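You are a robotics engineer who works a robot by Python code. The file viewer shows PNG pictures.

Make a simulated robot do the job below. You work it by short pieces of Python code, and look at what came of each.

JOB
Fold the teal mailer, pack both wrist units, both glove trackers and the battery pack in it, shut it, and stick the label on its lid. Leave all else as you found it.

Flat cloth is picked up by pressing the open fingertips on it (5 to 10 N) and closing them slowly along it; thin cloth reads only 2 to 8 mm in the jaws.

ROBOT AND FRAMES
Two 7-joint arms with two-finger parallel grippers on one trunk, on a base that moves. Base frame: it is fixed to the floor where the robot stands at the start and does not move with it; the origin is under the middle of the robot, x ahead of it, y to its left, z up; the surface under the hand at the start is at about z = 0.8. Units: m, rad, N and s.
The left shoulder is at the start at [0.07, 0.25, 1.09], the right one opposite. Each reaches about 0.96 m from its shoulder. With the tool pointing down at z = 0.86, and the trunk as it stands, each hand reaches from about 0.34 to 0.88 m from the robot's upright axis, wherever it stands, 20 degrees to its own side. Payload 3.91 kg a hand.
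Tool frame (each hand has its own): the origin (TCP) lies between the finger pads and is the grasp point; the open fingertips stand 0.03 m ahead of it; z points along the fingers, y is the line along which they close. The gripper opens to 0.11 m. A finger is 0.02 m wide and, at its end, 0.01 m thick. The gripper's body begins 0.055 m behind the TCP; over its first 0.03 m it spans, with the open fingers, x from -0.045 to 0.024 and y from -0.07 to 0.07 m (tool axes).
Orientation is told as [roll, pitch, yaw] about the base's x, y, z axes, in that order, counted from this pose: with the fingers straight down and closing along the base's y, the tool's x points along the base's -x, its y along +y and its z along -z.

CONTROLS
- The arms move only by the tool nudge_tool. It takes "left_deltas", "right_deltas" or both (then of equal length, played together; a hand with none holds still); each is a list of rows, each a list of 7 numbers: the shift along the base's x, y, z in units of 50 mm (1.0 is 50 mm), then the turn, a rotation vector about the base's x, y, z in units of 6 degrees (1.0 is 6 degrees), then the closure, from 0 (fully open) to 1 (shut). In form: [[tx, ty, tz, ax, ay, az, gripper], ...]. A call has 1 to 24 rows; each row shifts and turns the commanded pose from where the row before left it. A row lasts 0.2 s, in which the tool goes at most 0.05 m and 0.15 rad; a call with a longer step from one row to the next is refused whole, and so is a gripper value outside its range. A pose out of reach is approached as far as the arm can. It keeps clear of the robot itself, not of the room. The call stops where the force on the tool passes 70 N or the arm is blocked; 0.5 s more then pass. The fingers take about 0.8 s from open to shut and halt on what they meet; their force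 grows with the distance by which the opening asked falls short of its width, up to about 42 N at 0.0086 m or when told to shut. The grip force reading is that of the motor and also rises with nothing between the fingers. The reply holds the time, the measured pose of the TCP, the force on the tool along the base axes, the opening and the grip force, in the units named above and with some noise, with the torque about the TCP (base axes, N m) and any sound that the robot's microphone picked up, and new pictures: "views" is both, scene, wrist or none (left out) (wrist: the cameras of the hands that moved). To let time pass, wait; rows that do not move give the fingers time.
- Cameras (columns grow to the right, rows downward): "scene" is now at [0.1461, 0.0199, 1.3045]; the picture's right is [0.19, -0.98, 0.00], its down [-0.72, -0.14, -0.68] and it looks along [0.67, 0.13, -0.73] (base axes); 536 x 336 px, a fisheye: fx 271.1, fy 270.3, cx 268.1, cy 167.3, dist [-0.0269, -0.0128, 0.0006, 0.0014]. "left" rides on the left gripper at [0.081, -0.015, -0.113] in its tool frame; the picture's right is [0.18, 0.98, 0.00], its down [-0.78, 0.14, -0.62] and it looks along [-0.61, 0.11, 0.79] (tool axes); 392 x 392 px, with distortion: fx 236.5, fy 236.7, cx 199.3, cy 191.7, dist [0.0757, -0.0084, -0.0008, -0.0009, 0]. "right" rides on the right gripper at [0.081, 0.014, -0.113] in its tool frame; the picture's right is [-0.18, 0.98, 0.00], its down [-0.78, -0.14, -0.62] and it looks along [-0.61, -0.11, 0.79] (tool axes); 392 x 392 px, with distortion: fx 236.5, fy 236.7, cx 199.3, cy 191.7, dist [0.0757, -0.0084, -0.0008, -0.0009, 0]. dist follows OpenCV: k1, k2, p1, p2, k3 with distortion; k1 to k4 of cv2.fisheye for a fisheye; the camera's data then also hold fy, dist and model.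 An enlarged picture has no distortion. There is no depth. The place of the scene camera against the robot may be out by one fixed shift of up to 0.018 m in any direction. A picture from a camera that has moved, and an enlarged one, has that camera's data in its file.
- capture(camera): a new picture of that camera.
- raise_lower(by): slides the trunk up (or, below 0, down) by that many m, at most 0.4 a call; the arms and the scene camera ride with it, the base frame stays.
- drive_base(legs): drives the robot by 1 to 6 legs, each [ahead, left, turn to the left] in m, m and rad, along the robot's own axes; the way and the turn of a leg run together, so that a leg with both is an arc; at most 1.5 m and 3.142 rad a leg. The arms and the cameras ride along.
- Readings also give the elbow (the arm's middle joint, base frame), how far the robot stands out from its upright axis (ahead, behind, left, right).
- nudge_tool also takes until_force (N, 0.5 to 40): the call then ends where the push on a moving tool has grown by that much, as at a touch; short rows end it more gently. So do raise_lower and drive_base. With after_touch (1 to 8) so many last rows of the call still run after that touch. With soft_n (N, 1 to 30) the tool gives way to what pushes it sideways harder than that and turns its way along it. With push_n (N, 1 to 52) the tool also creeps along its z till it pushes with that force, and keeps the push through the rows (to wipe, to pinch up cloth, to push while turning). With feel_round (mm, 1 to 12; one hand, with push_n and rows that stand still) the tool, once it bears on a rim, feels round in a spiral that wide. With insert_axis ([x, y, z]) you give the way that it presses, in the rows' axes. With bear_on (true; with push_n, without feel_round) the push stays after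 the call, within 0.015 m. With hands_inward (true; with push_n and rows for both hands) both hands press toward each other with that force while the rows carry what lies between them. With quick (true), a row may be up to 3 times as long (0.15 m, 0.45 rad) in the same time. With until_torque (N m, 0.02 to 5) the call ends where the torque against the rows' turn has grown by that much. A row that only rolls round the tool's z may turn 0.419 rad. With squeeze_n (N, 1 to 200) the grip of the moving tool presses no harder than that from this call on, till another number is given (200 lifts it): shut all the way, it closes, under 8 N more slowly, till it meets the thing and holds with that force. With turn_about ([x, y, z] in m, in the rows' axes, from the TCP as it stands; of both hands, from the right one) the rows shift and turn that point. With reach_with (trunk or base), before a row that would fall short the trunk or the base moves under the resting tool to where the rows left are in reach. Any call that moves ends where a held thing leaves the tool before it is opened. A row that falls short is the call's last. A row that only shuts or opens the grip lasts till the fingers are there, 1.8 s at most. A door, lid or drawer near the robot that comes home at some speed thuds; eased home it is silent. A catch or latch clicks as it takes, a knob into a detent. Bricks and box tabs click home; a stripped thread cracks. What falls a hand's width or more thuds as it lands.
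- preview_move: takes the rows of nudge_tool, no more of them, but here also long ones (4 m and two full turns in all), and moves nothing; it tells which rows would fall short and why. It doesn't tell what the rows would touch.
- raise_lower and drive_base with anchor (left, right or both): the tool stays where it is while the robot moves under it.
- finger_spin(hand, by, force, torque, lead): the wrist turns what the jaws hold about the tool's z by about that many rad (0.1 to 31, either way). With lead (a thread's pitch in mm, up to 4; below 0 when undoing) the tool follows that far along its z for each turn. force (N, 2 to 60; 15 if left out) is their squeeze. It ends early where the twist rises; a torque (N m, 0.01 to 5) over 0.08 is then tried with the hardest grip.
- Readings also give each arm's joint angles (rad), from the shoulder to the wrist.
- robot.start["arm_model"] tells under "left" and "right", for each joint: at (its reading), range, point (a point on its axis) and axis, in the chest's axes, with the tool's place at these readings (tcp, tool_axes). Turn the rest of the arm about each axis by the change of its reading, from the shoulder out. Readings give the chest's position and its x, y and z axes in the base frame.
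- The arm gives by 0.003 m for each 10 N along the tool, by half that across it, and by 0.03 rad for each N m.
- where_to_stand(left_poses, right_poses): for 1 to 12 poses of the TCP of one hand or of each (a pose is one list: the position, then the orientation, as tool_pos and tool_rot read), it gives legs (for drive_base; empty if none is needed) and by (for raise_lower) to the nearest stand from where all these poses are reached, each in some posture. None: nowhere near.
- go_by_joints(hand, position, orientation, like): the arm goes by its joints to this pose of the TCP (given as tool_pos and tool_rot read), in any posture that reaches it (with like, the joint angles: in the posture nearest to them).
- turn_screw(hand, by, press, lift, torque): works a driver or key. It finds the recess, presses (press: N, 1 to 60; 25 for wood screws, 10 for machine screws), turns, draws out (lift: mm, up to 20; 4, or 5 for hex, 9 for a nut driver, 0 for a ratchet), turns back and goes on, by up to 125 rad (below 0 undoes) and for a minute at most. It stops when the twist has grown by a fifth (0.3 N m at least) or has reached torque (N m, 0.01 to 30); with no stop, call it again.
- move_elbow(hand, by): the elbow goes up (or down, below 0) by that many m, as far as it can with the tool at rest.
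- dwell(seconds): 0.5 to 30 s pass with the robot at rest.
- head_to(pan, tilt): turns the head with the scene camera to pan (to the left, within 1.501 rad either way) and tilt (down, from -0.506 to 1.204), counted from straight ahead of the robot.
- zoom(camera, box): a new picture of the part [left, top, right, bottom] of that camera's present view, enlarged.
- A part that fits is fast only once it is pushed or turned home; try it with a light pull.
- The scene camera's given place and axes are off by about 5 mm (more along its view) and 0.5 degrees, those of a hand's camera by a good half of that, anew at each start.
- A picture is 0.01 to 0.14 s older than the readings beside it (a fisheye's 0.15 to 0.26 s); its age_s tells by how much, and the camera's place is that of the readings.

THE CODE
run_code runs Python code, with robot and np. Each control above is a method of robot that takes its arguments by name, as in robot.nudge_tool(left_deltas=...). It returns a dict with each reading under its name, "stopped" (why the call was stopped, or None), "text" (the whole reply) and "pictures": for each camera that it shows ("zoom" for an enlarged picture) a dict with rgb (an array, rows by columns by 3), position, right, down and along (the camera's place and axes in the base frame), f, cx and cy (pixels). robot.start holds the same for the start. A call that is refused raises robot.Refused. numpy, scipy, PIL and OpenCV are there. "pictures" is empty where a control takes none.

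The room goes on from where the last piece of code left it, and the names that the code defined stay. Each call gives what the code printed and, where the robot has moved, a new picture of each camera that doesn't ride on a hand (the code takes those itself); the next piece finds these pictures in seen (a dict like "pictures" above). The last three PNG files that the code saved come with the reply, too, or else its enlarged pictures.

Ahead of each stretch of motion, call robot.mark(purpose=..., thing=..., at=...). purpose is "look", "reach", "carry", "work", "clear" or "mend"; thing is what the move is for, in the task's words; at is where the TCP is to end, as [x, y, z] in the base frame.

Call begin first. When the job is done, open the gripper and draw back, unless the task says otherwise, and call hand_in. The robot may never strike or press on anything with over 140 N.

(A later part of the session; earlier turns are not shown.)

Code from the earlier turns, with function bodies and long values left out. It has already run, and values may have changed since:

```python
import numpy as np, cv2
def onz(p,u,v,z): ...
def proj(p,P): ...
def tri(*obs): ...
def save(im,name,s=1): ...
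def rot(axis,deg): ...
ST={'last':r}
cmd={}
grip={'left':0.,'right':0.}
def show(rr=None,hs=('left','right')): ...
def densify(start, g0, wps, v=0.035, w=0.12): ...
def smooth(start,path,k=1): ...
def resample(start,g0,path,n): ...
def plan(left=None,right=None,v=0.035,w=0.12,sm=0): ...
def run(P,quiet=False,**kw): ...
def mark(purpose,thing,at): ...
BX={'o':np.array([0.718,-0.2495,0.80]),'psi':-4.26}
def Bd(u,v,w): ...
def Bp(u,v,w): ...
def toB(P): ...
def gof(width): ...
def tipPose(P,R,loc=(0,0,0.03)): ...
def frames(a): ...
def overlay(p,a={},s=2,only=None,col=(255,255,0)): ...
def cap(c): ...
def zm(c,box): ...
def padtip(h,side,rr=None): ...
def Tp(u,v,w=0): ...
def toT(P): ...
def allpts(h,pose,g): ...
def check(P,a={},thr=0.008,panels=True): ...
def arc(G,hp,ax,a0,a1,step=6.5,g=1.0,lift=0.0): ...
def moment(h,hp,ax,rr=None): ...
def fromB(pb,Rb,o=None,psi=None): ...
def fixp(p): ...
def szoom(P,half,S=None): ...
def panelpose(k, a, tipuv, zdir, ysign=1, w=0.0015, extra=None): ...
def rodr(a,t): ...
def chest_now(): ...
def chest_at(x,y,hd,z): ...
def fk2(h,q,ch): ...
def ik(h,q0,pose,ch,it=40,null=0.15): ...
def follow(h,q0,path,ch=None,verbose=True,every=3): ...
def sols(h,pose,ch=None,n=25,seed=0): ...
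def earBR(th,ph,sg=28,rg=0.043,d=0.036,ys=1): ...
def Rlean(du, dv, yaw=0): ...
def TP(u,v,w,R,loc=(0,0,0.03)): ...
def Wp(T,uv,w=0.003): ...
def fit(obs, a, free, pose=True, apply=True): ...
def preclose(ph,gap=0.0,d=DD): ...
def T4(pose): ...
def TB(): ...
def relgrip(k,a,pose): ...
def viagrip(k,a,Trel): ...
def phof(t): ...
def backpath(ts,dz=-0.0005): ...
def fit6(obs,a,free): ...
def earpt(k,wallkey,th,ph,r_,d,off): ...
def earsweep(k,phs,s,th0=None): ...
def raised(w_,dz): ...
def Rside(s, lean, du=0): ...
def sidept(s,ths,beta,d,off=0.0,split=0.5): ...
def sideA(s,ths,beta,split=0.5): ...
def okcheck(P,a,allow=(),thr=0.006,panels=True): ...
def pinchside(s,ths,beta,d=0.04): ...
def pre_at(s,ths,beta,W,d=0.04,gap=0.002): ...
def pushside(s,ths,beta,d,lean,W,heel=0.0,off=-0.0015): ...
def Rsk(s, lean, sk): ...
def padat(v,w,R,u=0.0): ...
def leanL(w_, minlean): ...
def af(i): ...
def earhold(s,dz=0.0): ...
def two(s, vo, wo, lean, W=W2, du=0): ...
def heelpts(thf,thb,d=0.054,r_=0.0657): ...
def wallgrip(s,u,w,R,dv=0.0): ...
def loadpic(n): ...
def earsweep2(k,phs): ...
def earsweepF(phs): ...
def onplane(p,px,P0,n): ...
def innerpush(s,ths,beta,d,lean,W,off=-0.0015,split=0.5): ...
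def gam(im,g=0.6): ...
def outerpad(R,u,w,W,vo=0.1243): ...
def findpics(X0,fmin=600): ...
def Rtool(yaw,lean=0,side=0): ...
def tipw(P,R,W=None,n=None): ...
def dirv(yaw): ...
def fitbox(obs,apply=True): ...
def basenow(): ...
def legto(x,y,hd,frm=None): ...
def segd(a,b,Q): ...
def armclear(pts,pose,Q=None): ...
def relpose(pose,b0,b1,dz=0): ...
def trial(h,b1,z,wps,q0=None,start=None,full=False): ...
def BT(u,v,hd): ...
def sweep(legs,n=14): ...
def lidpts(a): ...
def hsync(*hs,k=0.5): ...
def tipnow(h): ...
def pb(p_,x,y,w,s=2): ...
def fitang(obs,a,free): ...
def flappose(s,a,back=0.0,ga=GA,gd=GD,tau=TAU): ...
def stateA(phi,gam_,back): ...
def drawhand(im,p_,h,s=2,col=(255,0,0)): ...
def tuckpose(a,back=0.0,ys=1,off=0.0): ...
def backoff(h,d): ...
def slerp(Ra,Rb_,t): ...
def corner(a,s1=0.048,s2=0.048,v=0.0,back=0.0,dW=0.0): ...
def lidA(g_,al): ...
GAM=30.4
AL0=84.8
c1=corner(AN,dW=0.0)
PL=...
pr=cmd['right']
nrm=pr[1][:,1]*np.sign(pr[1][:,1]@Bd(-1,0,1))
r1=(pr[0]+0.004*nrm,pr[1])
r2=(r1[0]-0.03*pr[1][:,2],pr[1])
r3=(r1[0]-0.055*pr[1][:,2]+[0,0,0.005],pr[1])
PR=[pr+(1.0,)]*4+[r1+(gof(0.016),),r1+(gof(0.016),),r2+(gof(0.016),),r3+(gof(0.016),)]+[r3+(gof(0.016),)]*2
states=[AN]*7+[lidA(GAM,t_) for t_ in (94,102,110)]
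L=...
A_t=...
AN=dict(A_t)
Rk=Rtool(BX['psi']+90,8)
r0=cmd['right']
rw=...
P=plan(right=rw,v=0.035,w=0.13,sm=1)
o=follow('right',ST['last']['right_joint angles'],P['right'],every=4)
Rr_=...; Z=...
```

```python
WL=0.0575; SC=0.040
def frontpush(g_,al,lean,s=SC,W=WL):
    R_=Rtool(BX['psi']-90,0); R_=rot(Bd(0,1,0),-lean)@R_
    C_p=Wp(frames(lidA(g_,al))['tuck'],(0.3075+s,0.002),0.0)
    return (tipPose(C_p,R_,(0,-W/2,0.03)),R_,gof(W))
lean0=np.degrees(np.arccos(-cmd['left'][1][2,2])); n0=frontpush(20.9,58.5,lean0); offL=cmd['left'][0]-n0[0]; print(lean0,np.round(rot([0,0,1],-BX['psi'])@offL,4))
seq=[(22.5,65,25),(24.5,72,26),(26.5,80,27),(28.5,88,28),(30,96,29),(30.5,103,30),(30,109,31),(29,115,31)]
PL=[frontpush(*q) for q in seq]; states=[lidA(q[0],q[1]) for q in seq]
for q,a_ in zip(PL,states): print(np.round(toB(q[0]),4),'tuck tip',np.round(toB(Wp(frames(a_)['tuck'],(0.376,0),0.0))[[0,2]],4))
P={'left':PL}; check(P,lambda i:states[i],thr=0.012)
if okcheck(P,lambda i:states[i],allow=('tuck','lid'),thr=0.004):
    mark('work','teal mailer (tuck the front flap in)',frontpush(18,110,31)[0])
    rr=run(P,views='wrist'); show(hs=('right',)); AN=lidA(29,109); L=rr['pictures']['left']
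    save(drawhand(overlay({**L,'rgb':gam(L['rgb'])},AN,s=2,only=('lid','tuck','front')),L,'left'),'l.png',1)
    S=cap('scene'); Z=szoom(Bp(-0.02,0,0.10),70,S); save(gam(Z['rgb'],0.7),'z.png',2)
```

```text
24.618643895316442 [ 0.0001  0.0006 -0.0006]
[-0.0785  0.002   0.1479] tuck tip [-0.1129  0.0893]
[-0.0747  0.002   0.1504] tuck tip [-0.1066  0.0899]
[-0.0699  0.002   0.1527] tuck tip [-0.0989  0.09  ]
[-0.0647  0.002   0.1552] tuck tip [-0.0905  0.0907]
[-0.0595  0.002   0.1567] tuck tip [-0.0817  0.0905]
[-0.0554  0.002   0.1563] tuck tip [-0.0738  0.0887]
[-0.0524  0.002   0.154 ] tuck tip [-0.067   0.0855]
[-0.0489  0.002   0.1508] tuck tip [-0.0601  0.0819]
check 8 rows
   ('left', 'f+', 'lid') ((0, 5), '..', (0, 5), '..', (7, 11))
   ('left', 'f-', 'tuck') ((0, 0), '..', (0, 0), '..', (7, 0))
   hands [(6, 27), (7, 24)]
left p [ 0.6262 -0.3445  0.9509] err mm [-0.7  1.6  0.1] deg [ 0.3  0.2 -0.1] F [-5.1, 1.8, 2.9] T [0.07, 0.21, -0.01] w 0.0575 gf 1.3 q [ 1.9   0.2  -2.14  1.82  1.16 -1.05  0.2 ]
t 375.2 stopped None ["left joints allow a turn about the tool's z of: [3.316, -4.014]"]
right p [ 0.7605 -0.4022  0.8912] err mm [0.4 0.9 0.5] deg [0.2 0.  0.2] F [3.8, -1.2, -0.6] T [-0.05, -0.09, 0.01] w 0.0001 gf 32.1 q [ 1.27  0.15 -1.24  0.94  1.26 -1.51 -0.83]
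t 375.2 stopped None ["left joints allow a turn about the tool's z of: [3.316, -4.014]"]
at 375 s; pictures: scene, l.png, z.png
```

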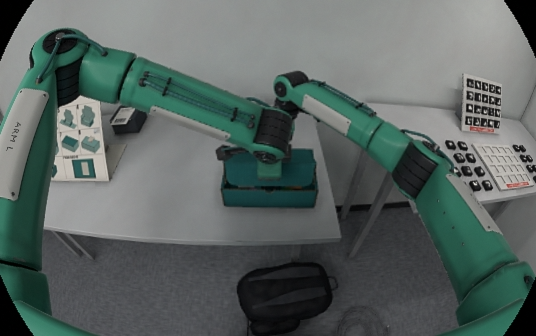

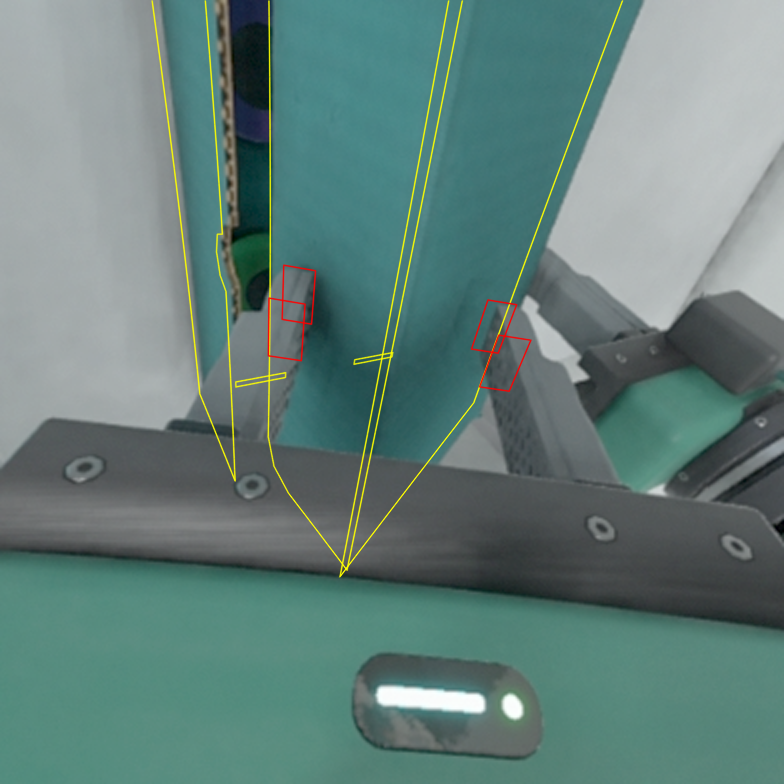

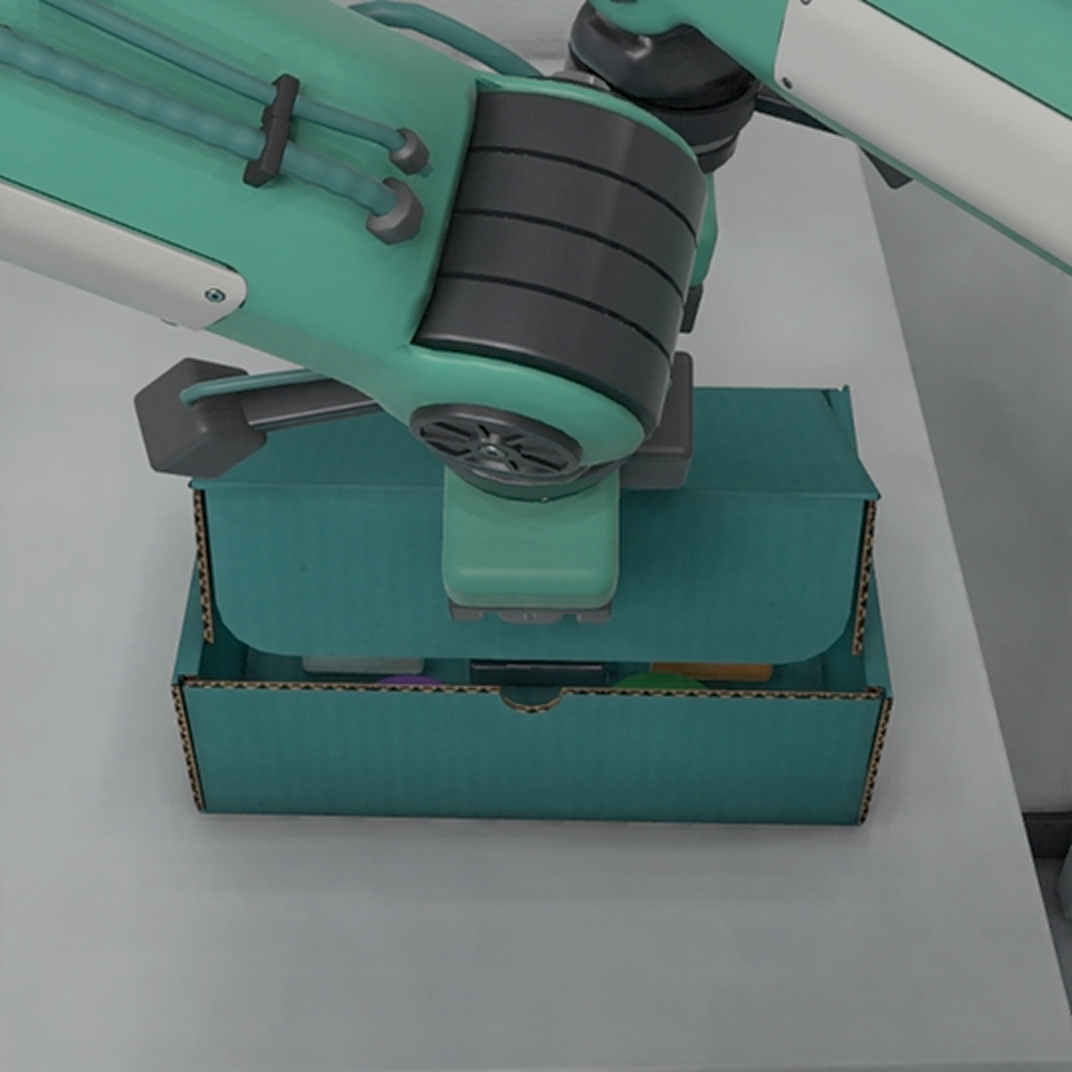

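```python
seq=[(26,114,31),(23,112,31),(20.5,110,31),(18.5,108,31)]
PL=[frontpush(*q) for q in seq]; states=[lidA(q[0],q[1]) for q in seq]
P={'left':PL}; check(P,lambda i:states[i],thr=0.012)
if okcheck(P,lambda i:states[i],allow=('tuck','lid'),thr=0.003):
    rr=run(P,views='wrist'); show(hs=('right',)); AN=lidA(18.5,103); L=rr['pictures']['left']
    save(drawhand(overlay({**L,'rgb':gam(L['rgb'])},AN,s=2,only=('lid','tuck','front')),L,'left'),'l.png',1)
    S=cap('scene'); Z=szoom(Bp(-0.02,0,0.10),70,S); save(gam(Z['rgb'],0.7),'z.png',2)
```

```text
check 4 rows
   ('left', 'f+', 'lid') [(0, 10), (1, 7), (2, 5), (3, 4)]
   ('left', 'f-', 'tuck') [(0, 0), (1, 0), (2, 0), (3, 0)]
   hands [(0, 28)]
   ('left', 'f-', 'front') [(2, 11), (3, 6)]
left p [ 0.618  -0.3432  0.9249] err mm [-0.3  1.  -0. ] deg [ 0.1 -0.4  0. ] F [-2.9, 1.3, 3.1] T [0.06, -0.06, -0.03] w 0.0583 gf 2.9 q [ 1.86  0.18 -2.17  1.84  1.09 -1.04  0.27]
t 376.3 stopped None ["left joints allow a turn about the tool's z of: [3.491, -4.014]"]
right p [ 0.7605 -0.4022  0.8912] err mm [0.4 0.9 0.5] deg [0.3 0.  0. ] F [3.7, 0.4, 0.9] T [-0.05, -0.05, 0.0] w 0.0001 gf 32.9 q [ 1.27  0.15 -1.24  0.94  1.27 -1.51 -0.82]
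t 376.3 stopped None ["left joints allow a turn about the tool's z of: [3.491, -4.014]"]
at 376 s; pictures: scene, l.png, z.png
```

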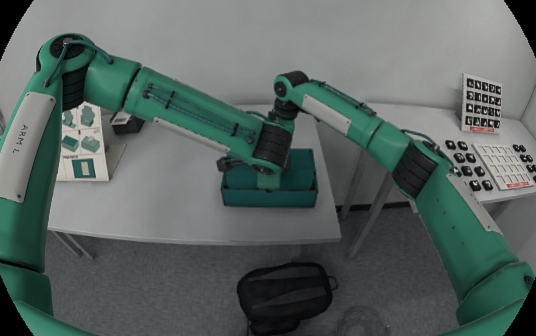

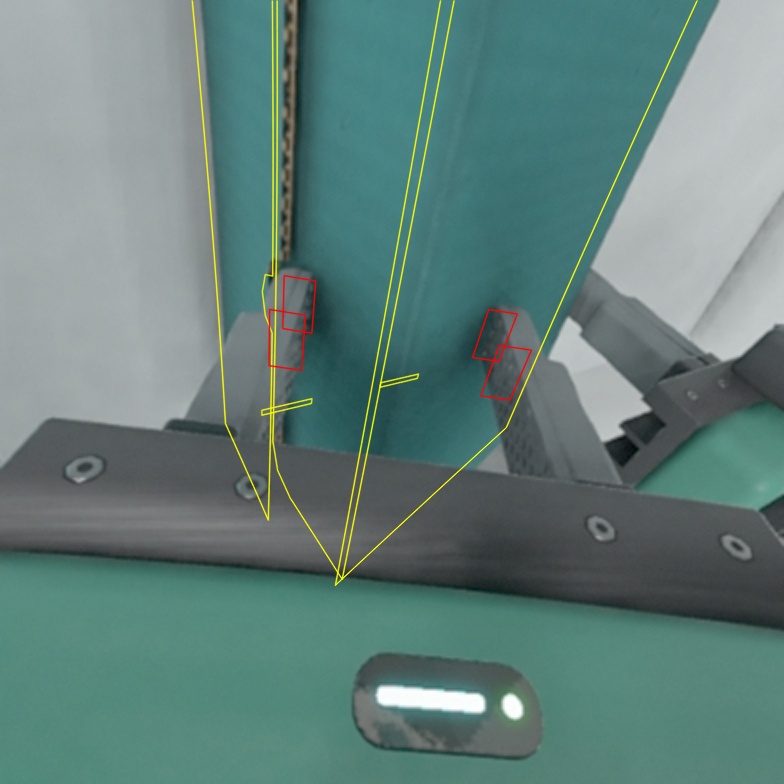

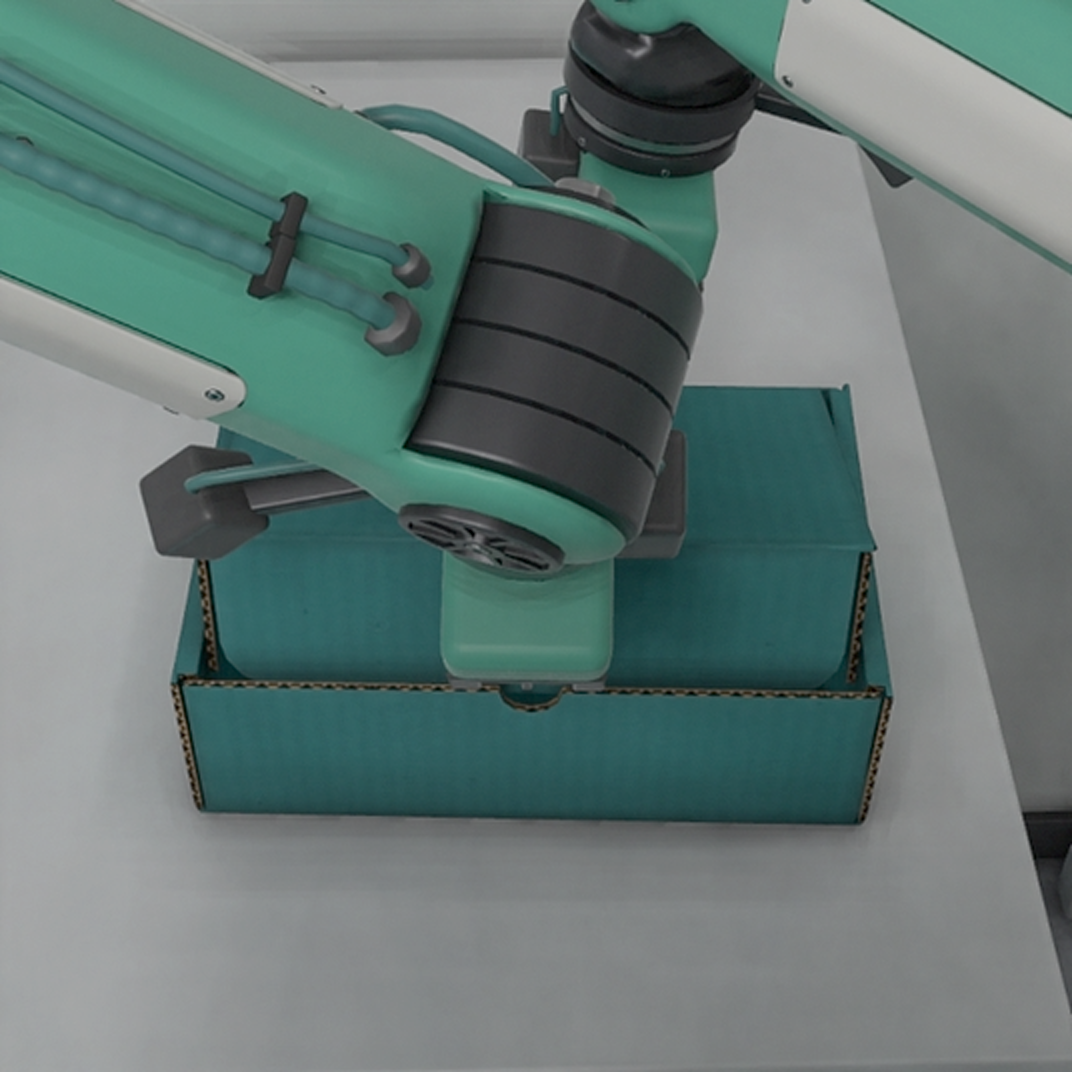

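```python
fitbox([(Z,(-.0798,.1235,.0757),(176,686),2),(Z,(-.0798,-.1227,.0757),(888,699),2),(Z,(-.0798,.1227,.002),(199,809),2),(Z,(-.0798,-.1227,.002),(864,822),2),(Z,(.0798,-.1227,.078),(846,386),2)])
A_t=fitang([(Z,'lid',(0.3075,-0.1135,0.003),(875,549),2)],AN,['lid']); print('gamma',180-A_t['back']-A_t['lid'])
BX['o']=BX['o']+Bd(-0.002,0.001,0)
bt=toB(padtip('left',1)); print('back tip',np.round(bt,4),'front tip',np.round(toB(padtip('left',-1)),4))
hp=toB(Wp(frames(AN)['lid'],(0.154,0),0.0015)); print('hinge',np.round(hp,4))
ra=np.hypot(bt[0]-hp[0],bt[2]-hp[2]); th0=np.degrees(np.arctan2(bt[2]-hp[2],hp[0]-bt[0])); print('radius',ra,'angle',th0)
def backpress(th,lean,W):
    R_=rot(Bd(0,1,0),-lean)@Rtool(BX['psi']-90,0); C_p=Bp(hp[0]-ra*np.cos(np.radians(th)),bt[1],hp[2]+ra*np.sin(np.radians(th)))
    return (tipPose(C_p,R_,(0,W/2,0.03)),R_,gof(W))
seq=[(th0,24.5,0.0575),(th0-0.7,18,0.0575),(th0-3,12,0.0625),(th0-7,8,0.068),(th0-11,6,0.074),(6,5,0.074),(3,5,0.074),(1,5,0.074)]
PL=[backpress(*q) for q in seq]; states=[lidA(q[0]-0.8,100 if q[0]>10 else 92) for q in seq]
rw=[tipw(Bp(0.112,-0.03,0.075),Rk,0.0),tipw(Bp(0.11,-0.13,0.13),Rk,0.0),tipw(Bp(0.0,-0.23,0.19),Rtool(BX['psi']+70,10),0.0)]
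PR=smooth(cmd['right'],densify(cmd['right'],1.0,rw,0.04,0.13),1); PR=resample(cmd['right'],1.0,PR,len(PL)) if len(PR)<len(PL) else PR
while len(PL)<len(PR): PL.append(PL[-1]); states.append(states[-1])
P={'left':PL,'right':PR}; check(P,lambda i:states[i],thr=0.012)
if okcheck(P,lambda i:states[i],allow=('tuck','lid','back'),thr=0.003):
    mark('work','teal mailer (press the lid shut)',PL[-1][0])
    rr=run(P,views='wrist'); AN=lidA(0.5,91); L=rr['pictures']['left']
    save(drawhand(overlay({**L,'rgb':gam(L['rgb'])},AN,s=2,only=('lid','front')),L,'left'),'l.png',1); save(gam(rr['pictures']['right']['rgb']),'r.png',2)
    S=cap('scene'); Z=szoom(Bp(-0.02,0,0.06),60,S); save(gam(Z['rgb'],0.7),'z.png',2)
    print('back tip',np.round(toB(padtip('left',1)),4))
```

```text
shift [ 6.02 -2.1  -0.28] res [-0.2 -0.3 -0.2  0.   1.8  0.8 -1.5  0.9  0.3 -1.2]
{'o': array([ 0.68021922, -0.36097874,  0.8       ]), 'psi': -13.013140612545643}
{'lid': np.float64(68.3)} res [1.  0.1]
gamma 22.179111710574972
back tip [-0.0221  0.0026  0.1144] front tip [-0.0719  0.0024  0.0841]
hinge [ 0.0804 -0.      0.0757]
radius 0.10964500469486797 angle 20.691736424780775
check 9 rows
   ('left', 'f+', 'lid') ((0, 0), '..', (0, 0), '..', (8, 0))
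   ('left', 'f-', 'front') [(0, 11)]
   ('left', 'f-', 'tuck') [(0, 2), (1, 6)]
left p [ 0.6109 -0.3427  0.9037] err mm [-1.3 -1.1 -0.6] deg [ 0.1 -0.4  0.2] F [-0.3, 1.3, 2.7] T [-0.04, -0.08, 0.05] w 0.0738 gf 0.0 q [ 1.76  0.21 -2.07  1.61  1.65 -1.09 -0.24]
right p [ 0.6244 -0.5865  1.0202] err mm [0.5 1.5 0.7] deg [0.2 0.2 0.1] F [0.2, 0.0, -0.5] T [0.0, -0.01, -0.04] w 0.0001 gf 33.3 q [ 1.26  0.74 -1.06  1.61  1.41 -1.71 -0.4 ]
t 378.7 stopped None ["left joints allow a turn about the tool's z of: [2.618, -3.491]", "right joints allow a turn about the tool's z of: [3.491, -2.618]"]
back tip [-0.0301  0.0014  0.0773]
at 379 s; pictures: scene, l.png, r.png, z.png
```

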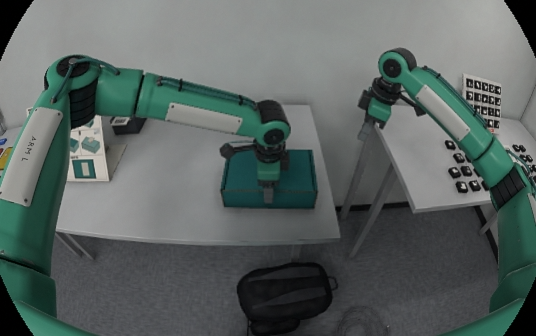

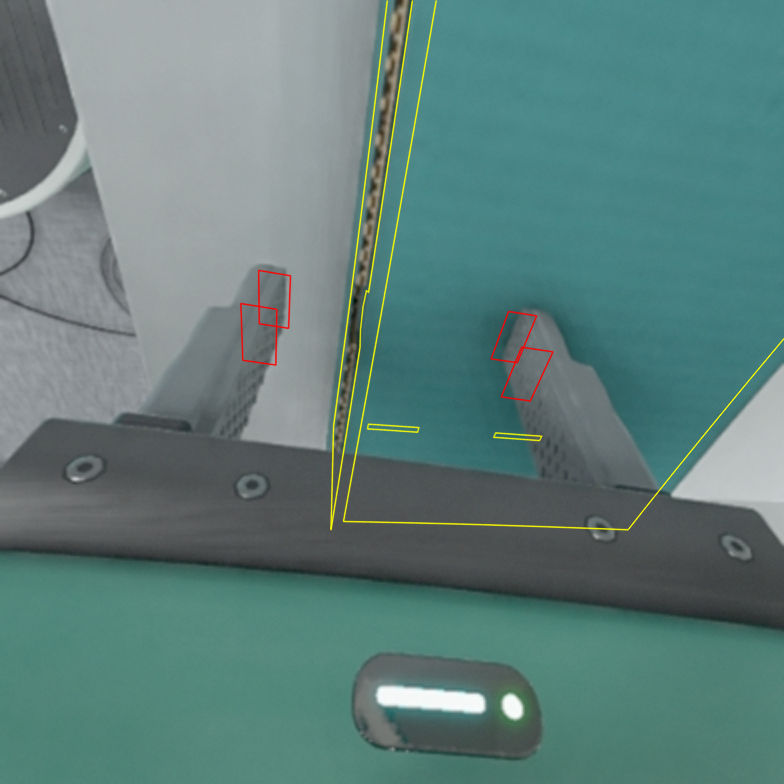

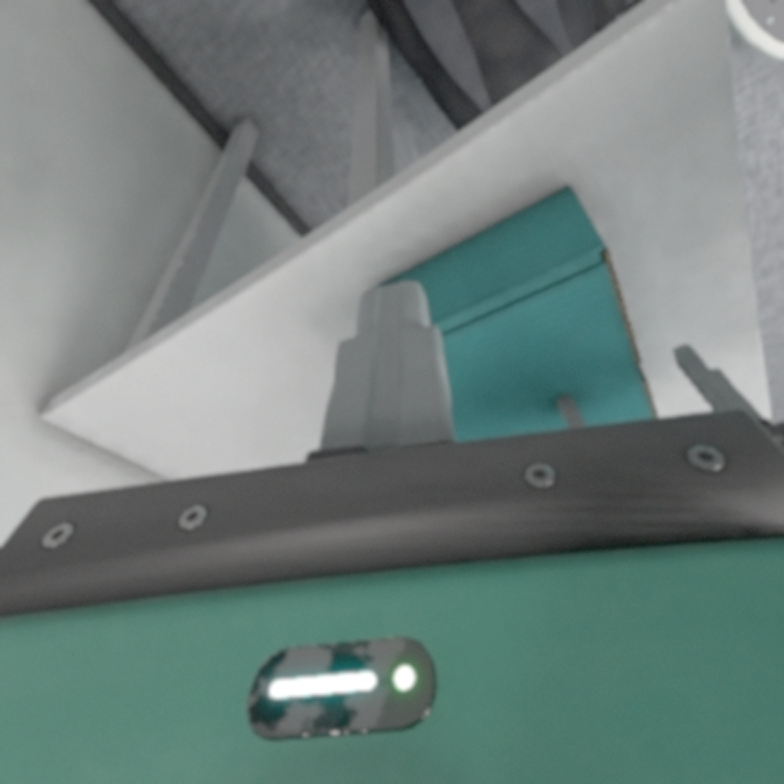

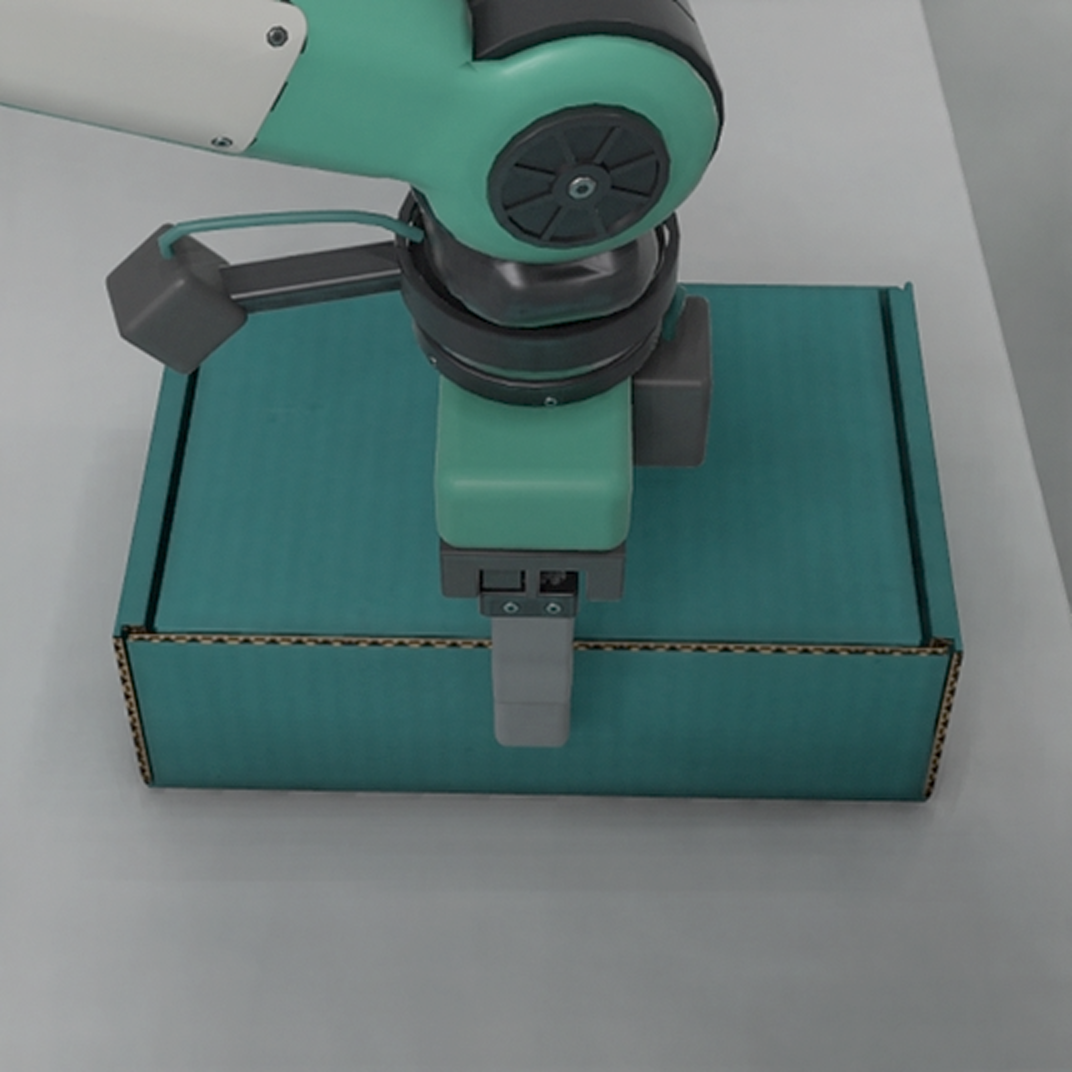

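```python
p0,R0_=cmd['left']; g_=grip['left']
rr=run({'left':[(p0-[0,0,0.003*(i+1)],R0_,g_) for i in range(4)]},until_force=10)
print('back tip',np.round(toB(padtip('left',1)),4))
lw=[(cmd['left'][0]+[0,0,0.02],None,None,2),tipw(Bp(-0.14,0.16,0.15),Rtool(BX['psi']-50,12),0.05)]
P=plan(left=lw,v=0.035,sm=1)
if okcheck(P,AN,allow=('lid',),thr=0.003):
    mark('clear','teal mailer (lid)',P['left'][-1][0])
    rr=run(P,views='wrist'); save(gam(rr['pictures']['left']['rgb']),'l.png',2)
    S=cap('scene'); Z=szoom(Bp(-0.0,0,0.06),55,S); save(gam(Z['rgb'],0.7),'z.png',2)
    Zp=szoom(Tp(0.49,0.755,0.06),24,S); save(gam(Zp['rgb'],0.7),'p.png',2)
```

```text
left p [ 0.6128 -0.3429  0.9001] err mm [0. 0. 0.] deg [0. 0. 0.] F [-0.3, -0.2, 1.8] T [-0.05, -0.06, 0.03] w 0.0741 gf 0.0 q [ 1.76  0.2  -2.08  1.6   1.65 -1.08 -0.24]
t 380.0 stopped stopped in row 4 (left hand): the force on the tool changed by as much as was asked; the commanded pose now lies on the row's line, as far along as the tool got ["left joints allow a turn about the tool's z of: [2.618, -3.491]", "stopped in row 4 (left hand): the force on the tool changed by as much as was asked; the commanded pose now lies on the row's line, as far along as the tool got"]
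back tip [-0.028   0.0017  0.0738]
left p [ 0.5758 -0.1661  0.981 ] err mm [0.5 0.5 1.7] deg [-0.4  0.  -0.2] F [-0.3, 0.8, -0.3] T [-0.04, -0.02, 0.0] w 0.0502 gf 0.1 q [ 1.96  0.77 -2.12  2.09  1.61 -1.    0.36]
t 382.5 stopped None ["left joints allow a turn about the tool's z of: [3.316, -2.618]"]
at 382 s; pictures: scene, l.png, z.png, p.png
```

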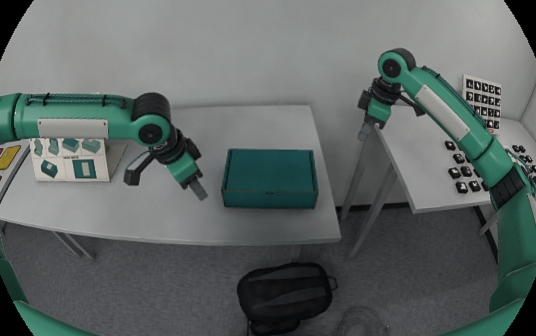

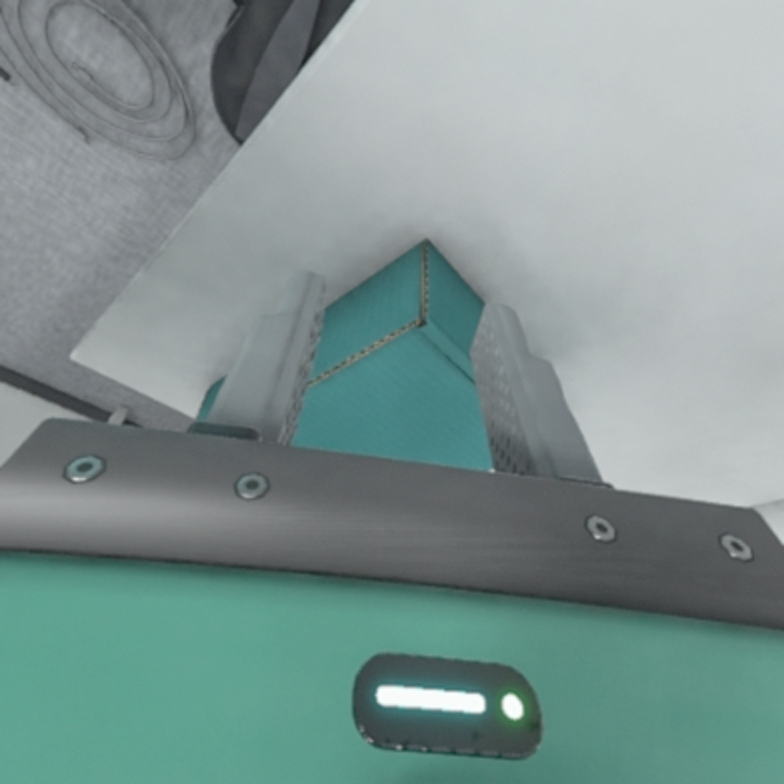

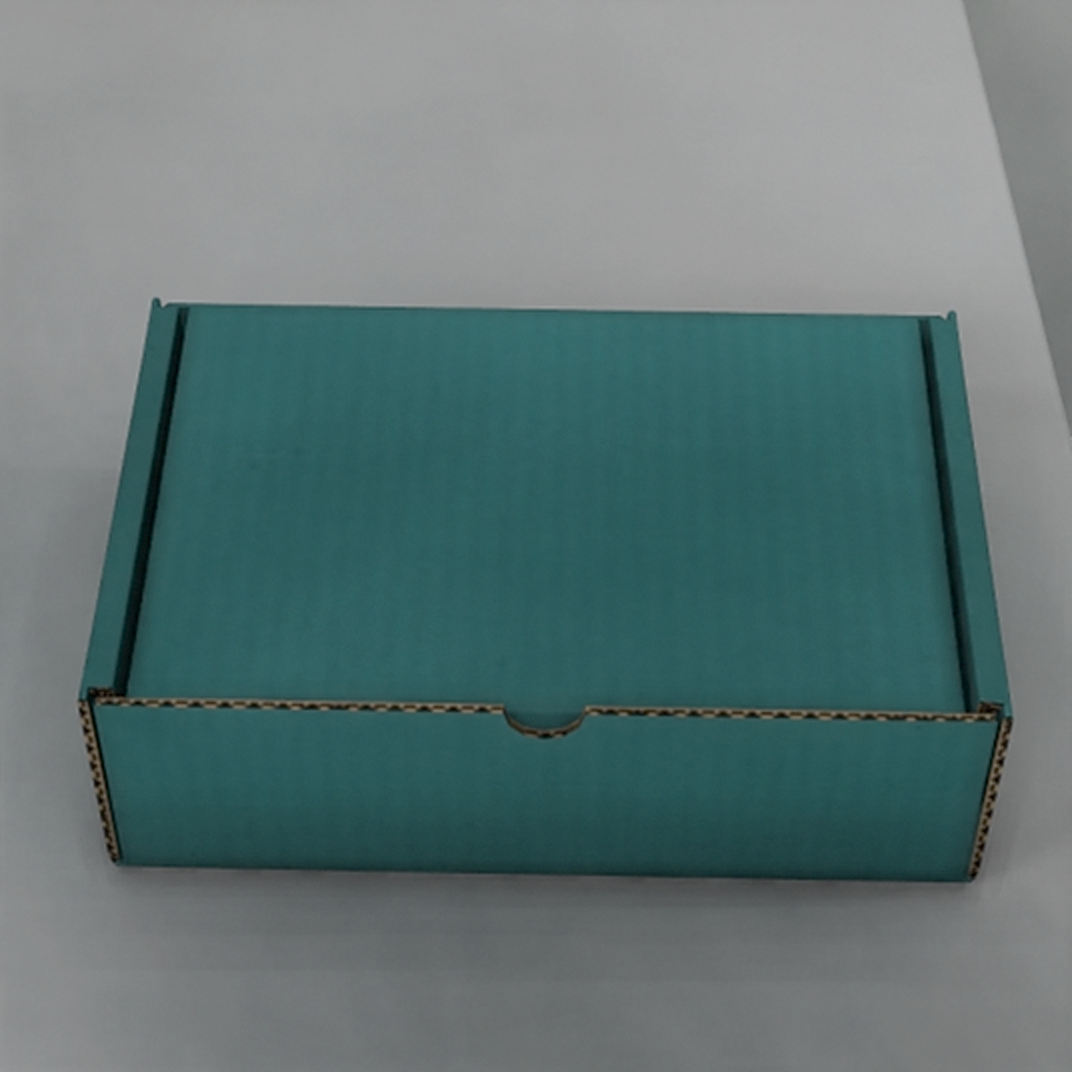

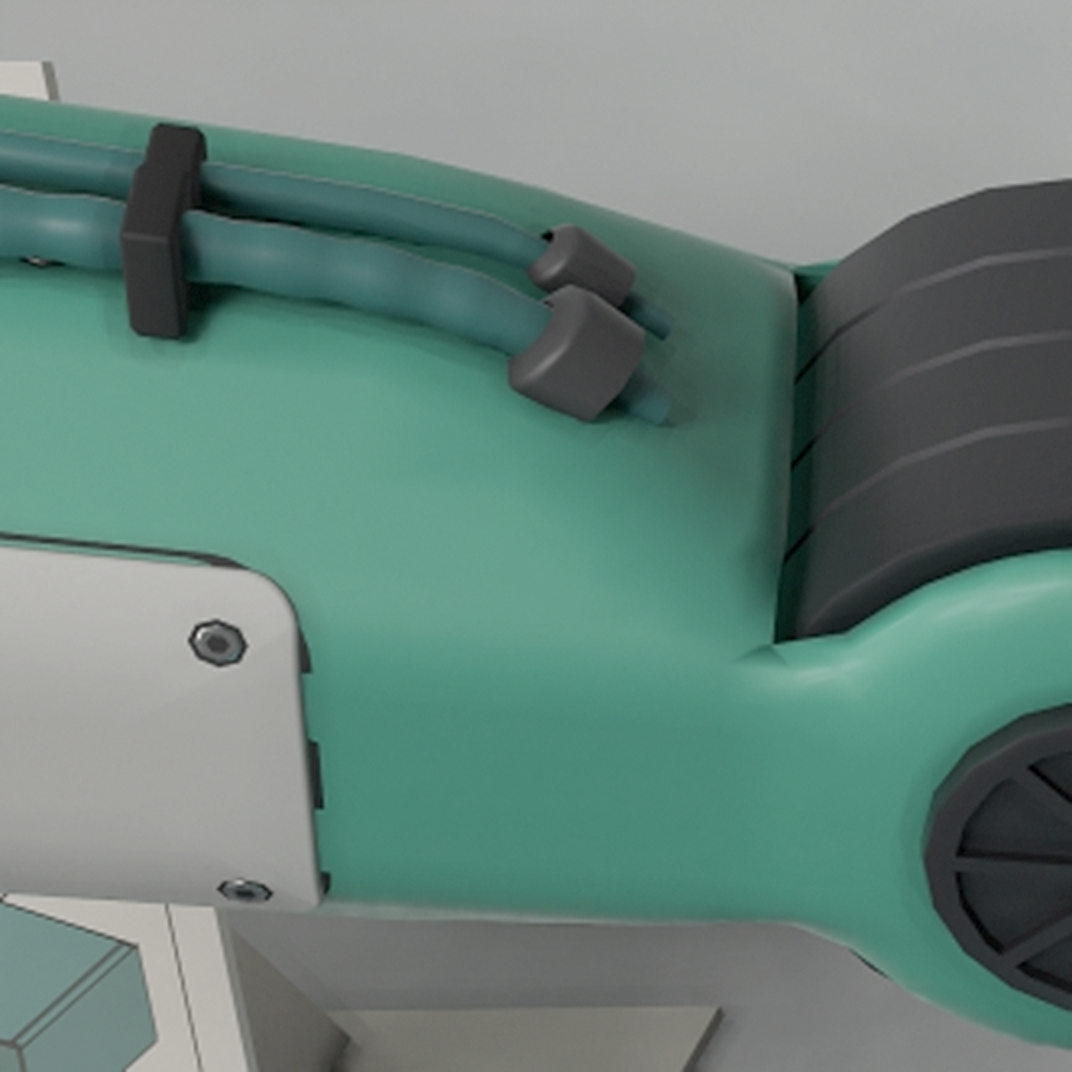

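```python
Zshut=Z
fitbox([(Z,(-.0798,.1235,.0757),(85,703),2),(Z,(-.0798,-.1227,.0757),(1009,720),2),(Z,(-.0798,.1227,.002),(115,860),2),(Z,(-.0798,-.1227,.002),(974,877),2),(Z,(.0798,.1235,.078),(157,300),2),(Z,(.0798,-.1227,.078),(952,313),2)])
BX['o']=BX['o']+Bd(-0.002,0.001,0); AN=lidA(-1.6,90)
c_=findpics(Tp(0.47,0.755,0.08),400); print(c_)
def crop(p_,X,half,s):
    u,v=proj(p_,X)[0]; u=int(u); v=int(v); H,W=p_['rgb'].shape[:2]; u=min(max(u,half),W-half); v=min(max(v,half),H-half)
    return cv2.resize(gam(p_['rgb'][v-half:v+half,u-half:u+half],0.7),(s,s),interpolation=cv2.INTER_CUBIC),(u-half,v-half,2*half/s)
ims=[]
for n,sc,pos in c_[:8]:
    p_=loadpic(n); im,_=crop(p_,Tp(0.48,0.755,0.07),int(min(190,sc*0.11)),400); cv2.putText(im,n,(5,20),0,0.6,(255,255,0),1); ims.append(im)
while len(ims)%4: ims.append(np.zeros((400,400,3),np.uint8))
save(np.vstack([np.hstack(ims[i:i+4]) for i in range(0,len(ims),4)]),'m1.png',1)
```

```text
shift [-0.2  -2.69  0.06] res [-0.4 -0.1 -1.1 -0.3  2.   2.  -0.9  1.7  0.2 -1.7  0.3 -2. ]
{'o': array([ 0.67829736, -0.36224601,  0.8       ]), 'psi': -12.955895074182715}
[('002_zoom', 820, array([0.15, 0.02, 1.3 ])), ('008_zoom', 1501, array([0.15, 0.02, 1.3 ])), ('012_zoom', 1501, array([0.15, 0.02, 1.3 ])), ('057_zoom', 522, array([ 0.18, -0.18,  1.4 ])), ('142_zoom', 1073, array([ 0.63, -0.73,  0.88])), ('383_zoom', 475, array([ 0.18, -0.27,  1.4 ])), ('416_zoom', 543, array([0.5 , 0.79, 1.41])), ('545_zoom', 476, array([ 0.46, -0.53,  0.85])), ('550_zoom', 451, array([ 0.44, -0.59,  0.85])), ('577_zoom', 1757, array([ 0.18, -0.25,  1.41]))]
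at 382 s; pictures: m1.png
```

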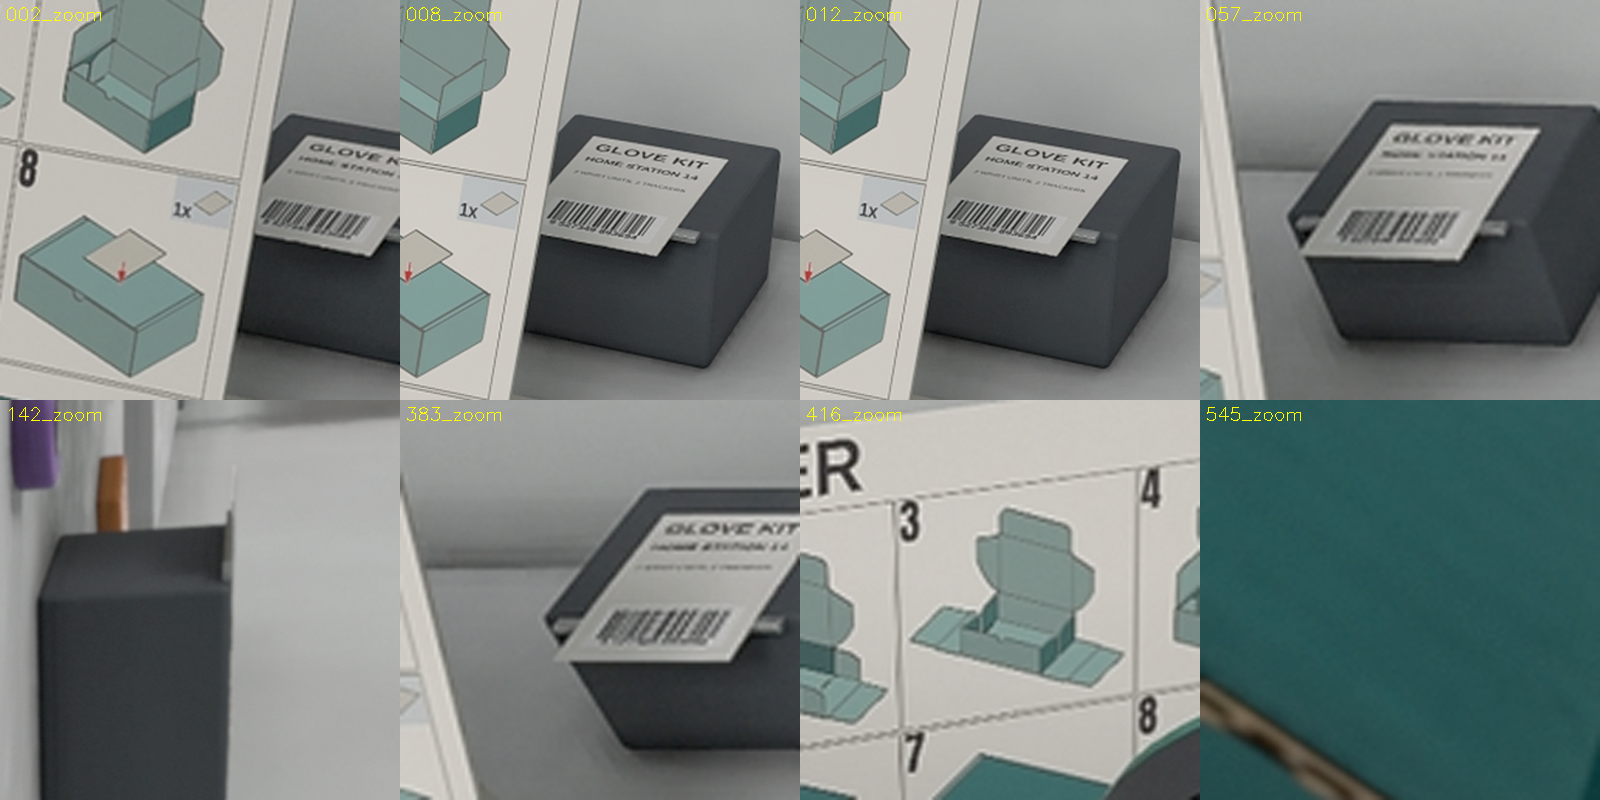

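```python
V8=fixp(loadpic('008_zoom')); V57=fixp(loadpic('057_zoom')); V383=fixp(loadpic('383_zoom')); V142=loadpic('142_zoom')
i8,t8=crop(V8,Tp(0.49,0.745,0.06),140,800); i57,t57=crop(V57,Tp(0.49,0.745,0.06),52,800); i142,t142=crop(V142,Tp(0.46,0.745,0.07),70,800)
save(i8,'a.png'); save(i57,'b.png'); save(i142,'c.png'); print(t8,t57,t142)
```

```text
(49, 44, 0.35) (406, 211, 0.13) (159, 164, 0.175)
at 382 s; pictures: a.png, b.png, c.png
```

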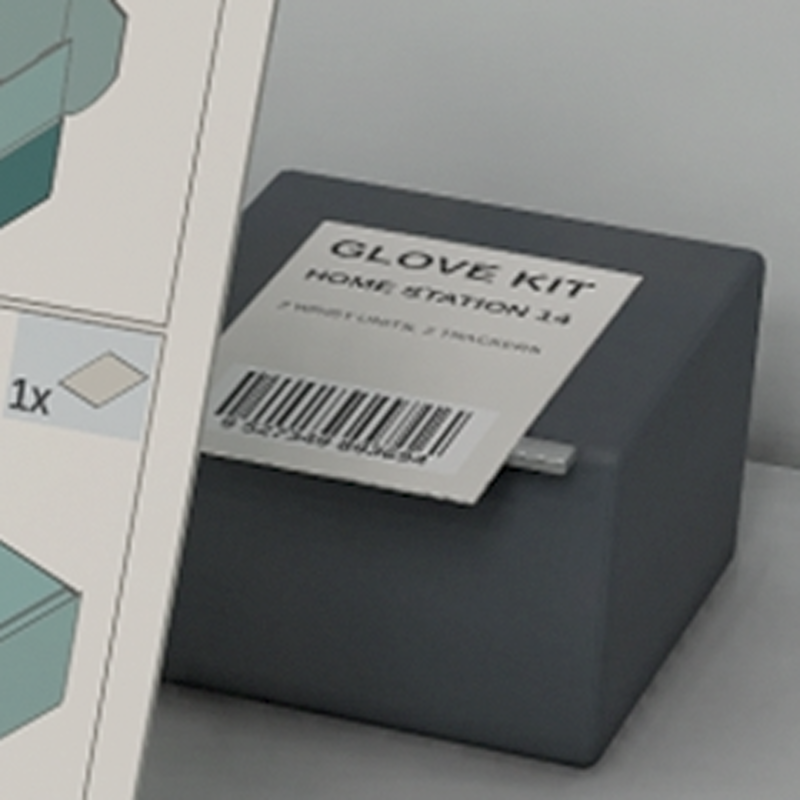

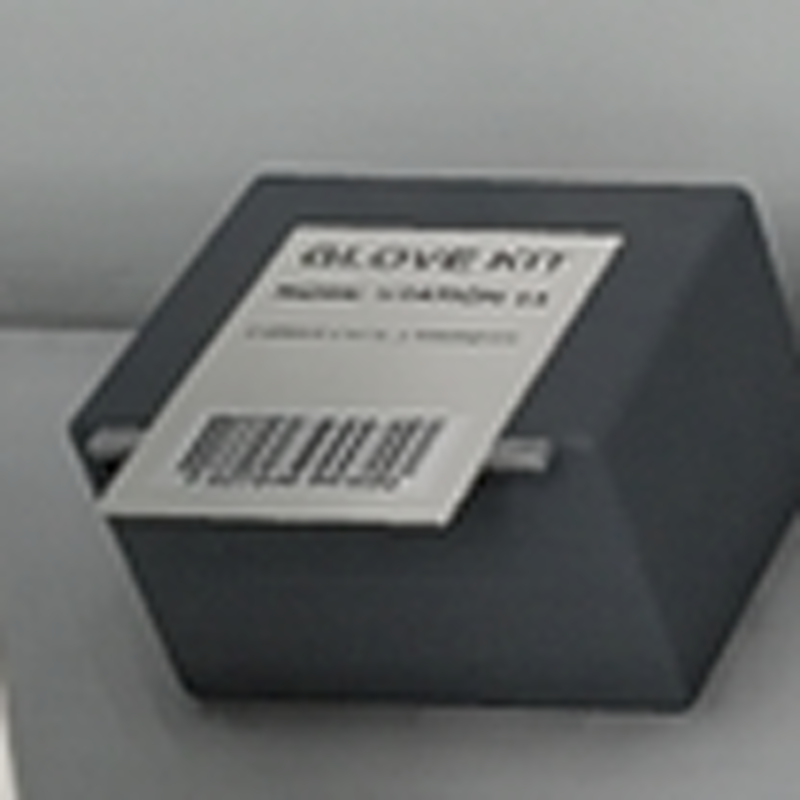

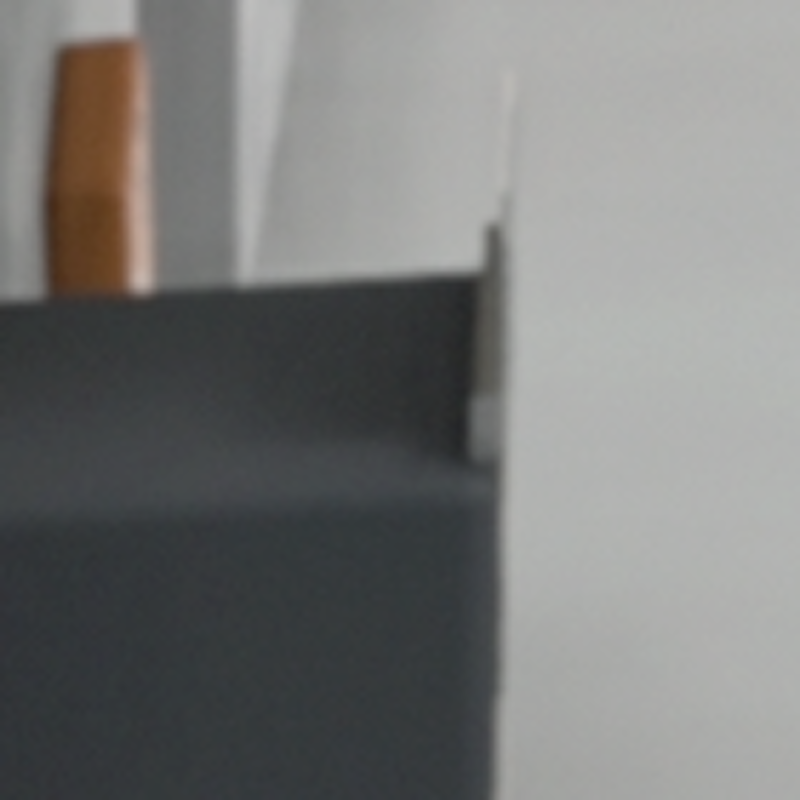

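```python
def un(t,x,y): return (t[0]+(x+0.5)*t[2]-0.5,t[1]+(y+0.5)*t[2]-0.5)
pairs={'label BL':((321,220),(296,226)),'label BR':((644,276),(628,235)),'label FR':((475,503),(448,526)),'bar R top front':((567,457),(547,452)),'printer FR bottom':((592,768),(688,712)),'printer top BL':((284,169),(256,174)),'printer top BR':((764,252),(750,187))}
for k,(pa,pb_) in pairs.items():
    X,e=tri((V8,*un(t8,*pa)),(V57,*un(t57,*pb_))); print(k,'tri',np.round(toT(X),4),np.round(e[0],4),' at h=.08:',np.round(toT(onz(V8,*un(t8,*pa),0.88))[:2],4),np.round(toT(onz(V57,*un(t57,*pb_),0.88))[:2],4))
print('label FL',np.round(toT(onz(V57,*un(t57,100,514),0.88)),4))
for x,y in ((510,70),(487,225),(470,397),(470,460),(495,500)):
    for vv in (0.69,0.72,0.79): print((x,y),np.round(toT(onplane(V142,un(t142,x,y),Tp(0,vv,0),Tp(0,1,0)-Tp(0,0,0))),3),end=' ')
    print()
H_=cv2.getPerspectiveTransform(np.float32([(592,520),(852,574),(823,762),(571,703)]),np.float32([(0.0813,0.1242),(0.0813,-0.1242),(-0.0813,-0.1242),(-0.0813,0.1242)]))
print('card label corners (u,v)',np.round(cv2.perspectiveTransform(np.float32([[(698,572),(776,588),(758,719),(681,701)]]),H_)[0],4))
```

```text
label BL tri [0.5419 0.7831 0.074 ] 0.0008  at h=.08: [0.5269 0.7776] [0.533  0.7783]
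label BR tri [0.5416 0.706  0.0734] 0.0005  at h=.08: [0.5259 0.7017] [0.5313 0.7012]
label FR tri [0.4219 0.7064 0.0752] 0.0002  at h=.08: [0.4121 0.7034] [0.4153 0.7027]
bar R top front tri [0.4538 0.6964 0.0726] 0.0004  at h=.08: [0.4382 0.6919] [0.4433 0.691 ]
printer FR bottom tri [0.4538 0.6854 0.0034] 0.0006  at h=.08: [0.3205 0.65  ] [0.3524 0.6328]
printer top BL tri [0.5626 0.7997 0.075 ] 0.0009  at h=.08: [0.5494 0.7946] [0.5556 0.7959]
printer top BR tri [0.5647 0.6846 0.0728] 0.0005  at h=.08: [0.5473 0.6804] [0.553  0.6795]
label FL [0.4176 0.7774 0.08  ]
(510, 70) [0.402 0.69  0.082] (510, 70) [0.409 0.72  0.082] (510, 70) [0.425 0.79  0.082] 
(487, 225) [0.422 0.69  0.08 ] (487, 225) [0.429 0.72  0.079] (487, 225) [0.447 0.79  0.079] 
(470, 397) [0.444 0.69  0.078] (470, 397) [0.452 0.72  0.078] (470, 397) [0.471 0.79  0.078] 
(470, 460) [0.452 0.69  0.078] (470, 460) [0.461 0.72  0.078] (470, 460) [0.481 0.79  0.078] 
(495, 500) [0.458 0.69  0.081] (495, 500) [0.466 0.72  0.081] (495, 500) [0.487 0.79  0.081] 
card label corners (u,v) [[ 0.0563  0.0171]
 [ 0.0567 -0.0573]
 [-0.0573 -0.058 ]
 [-0.0571  0.0171]]
at 382 s; pictures: none, as the robot has not moved
```

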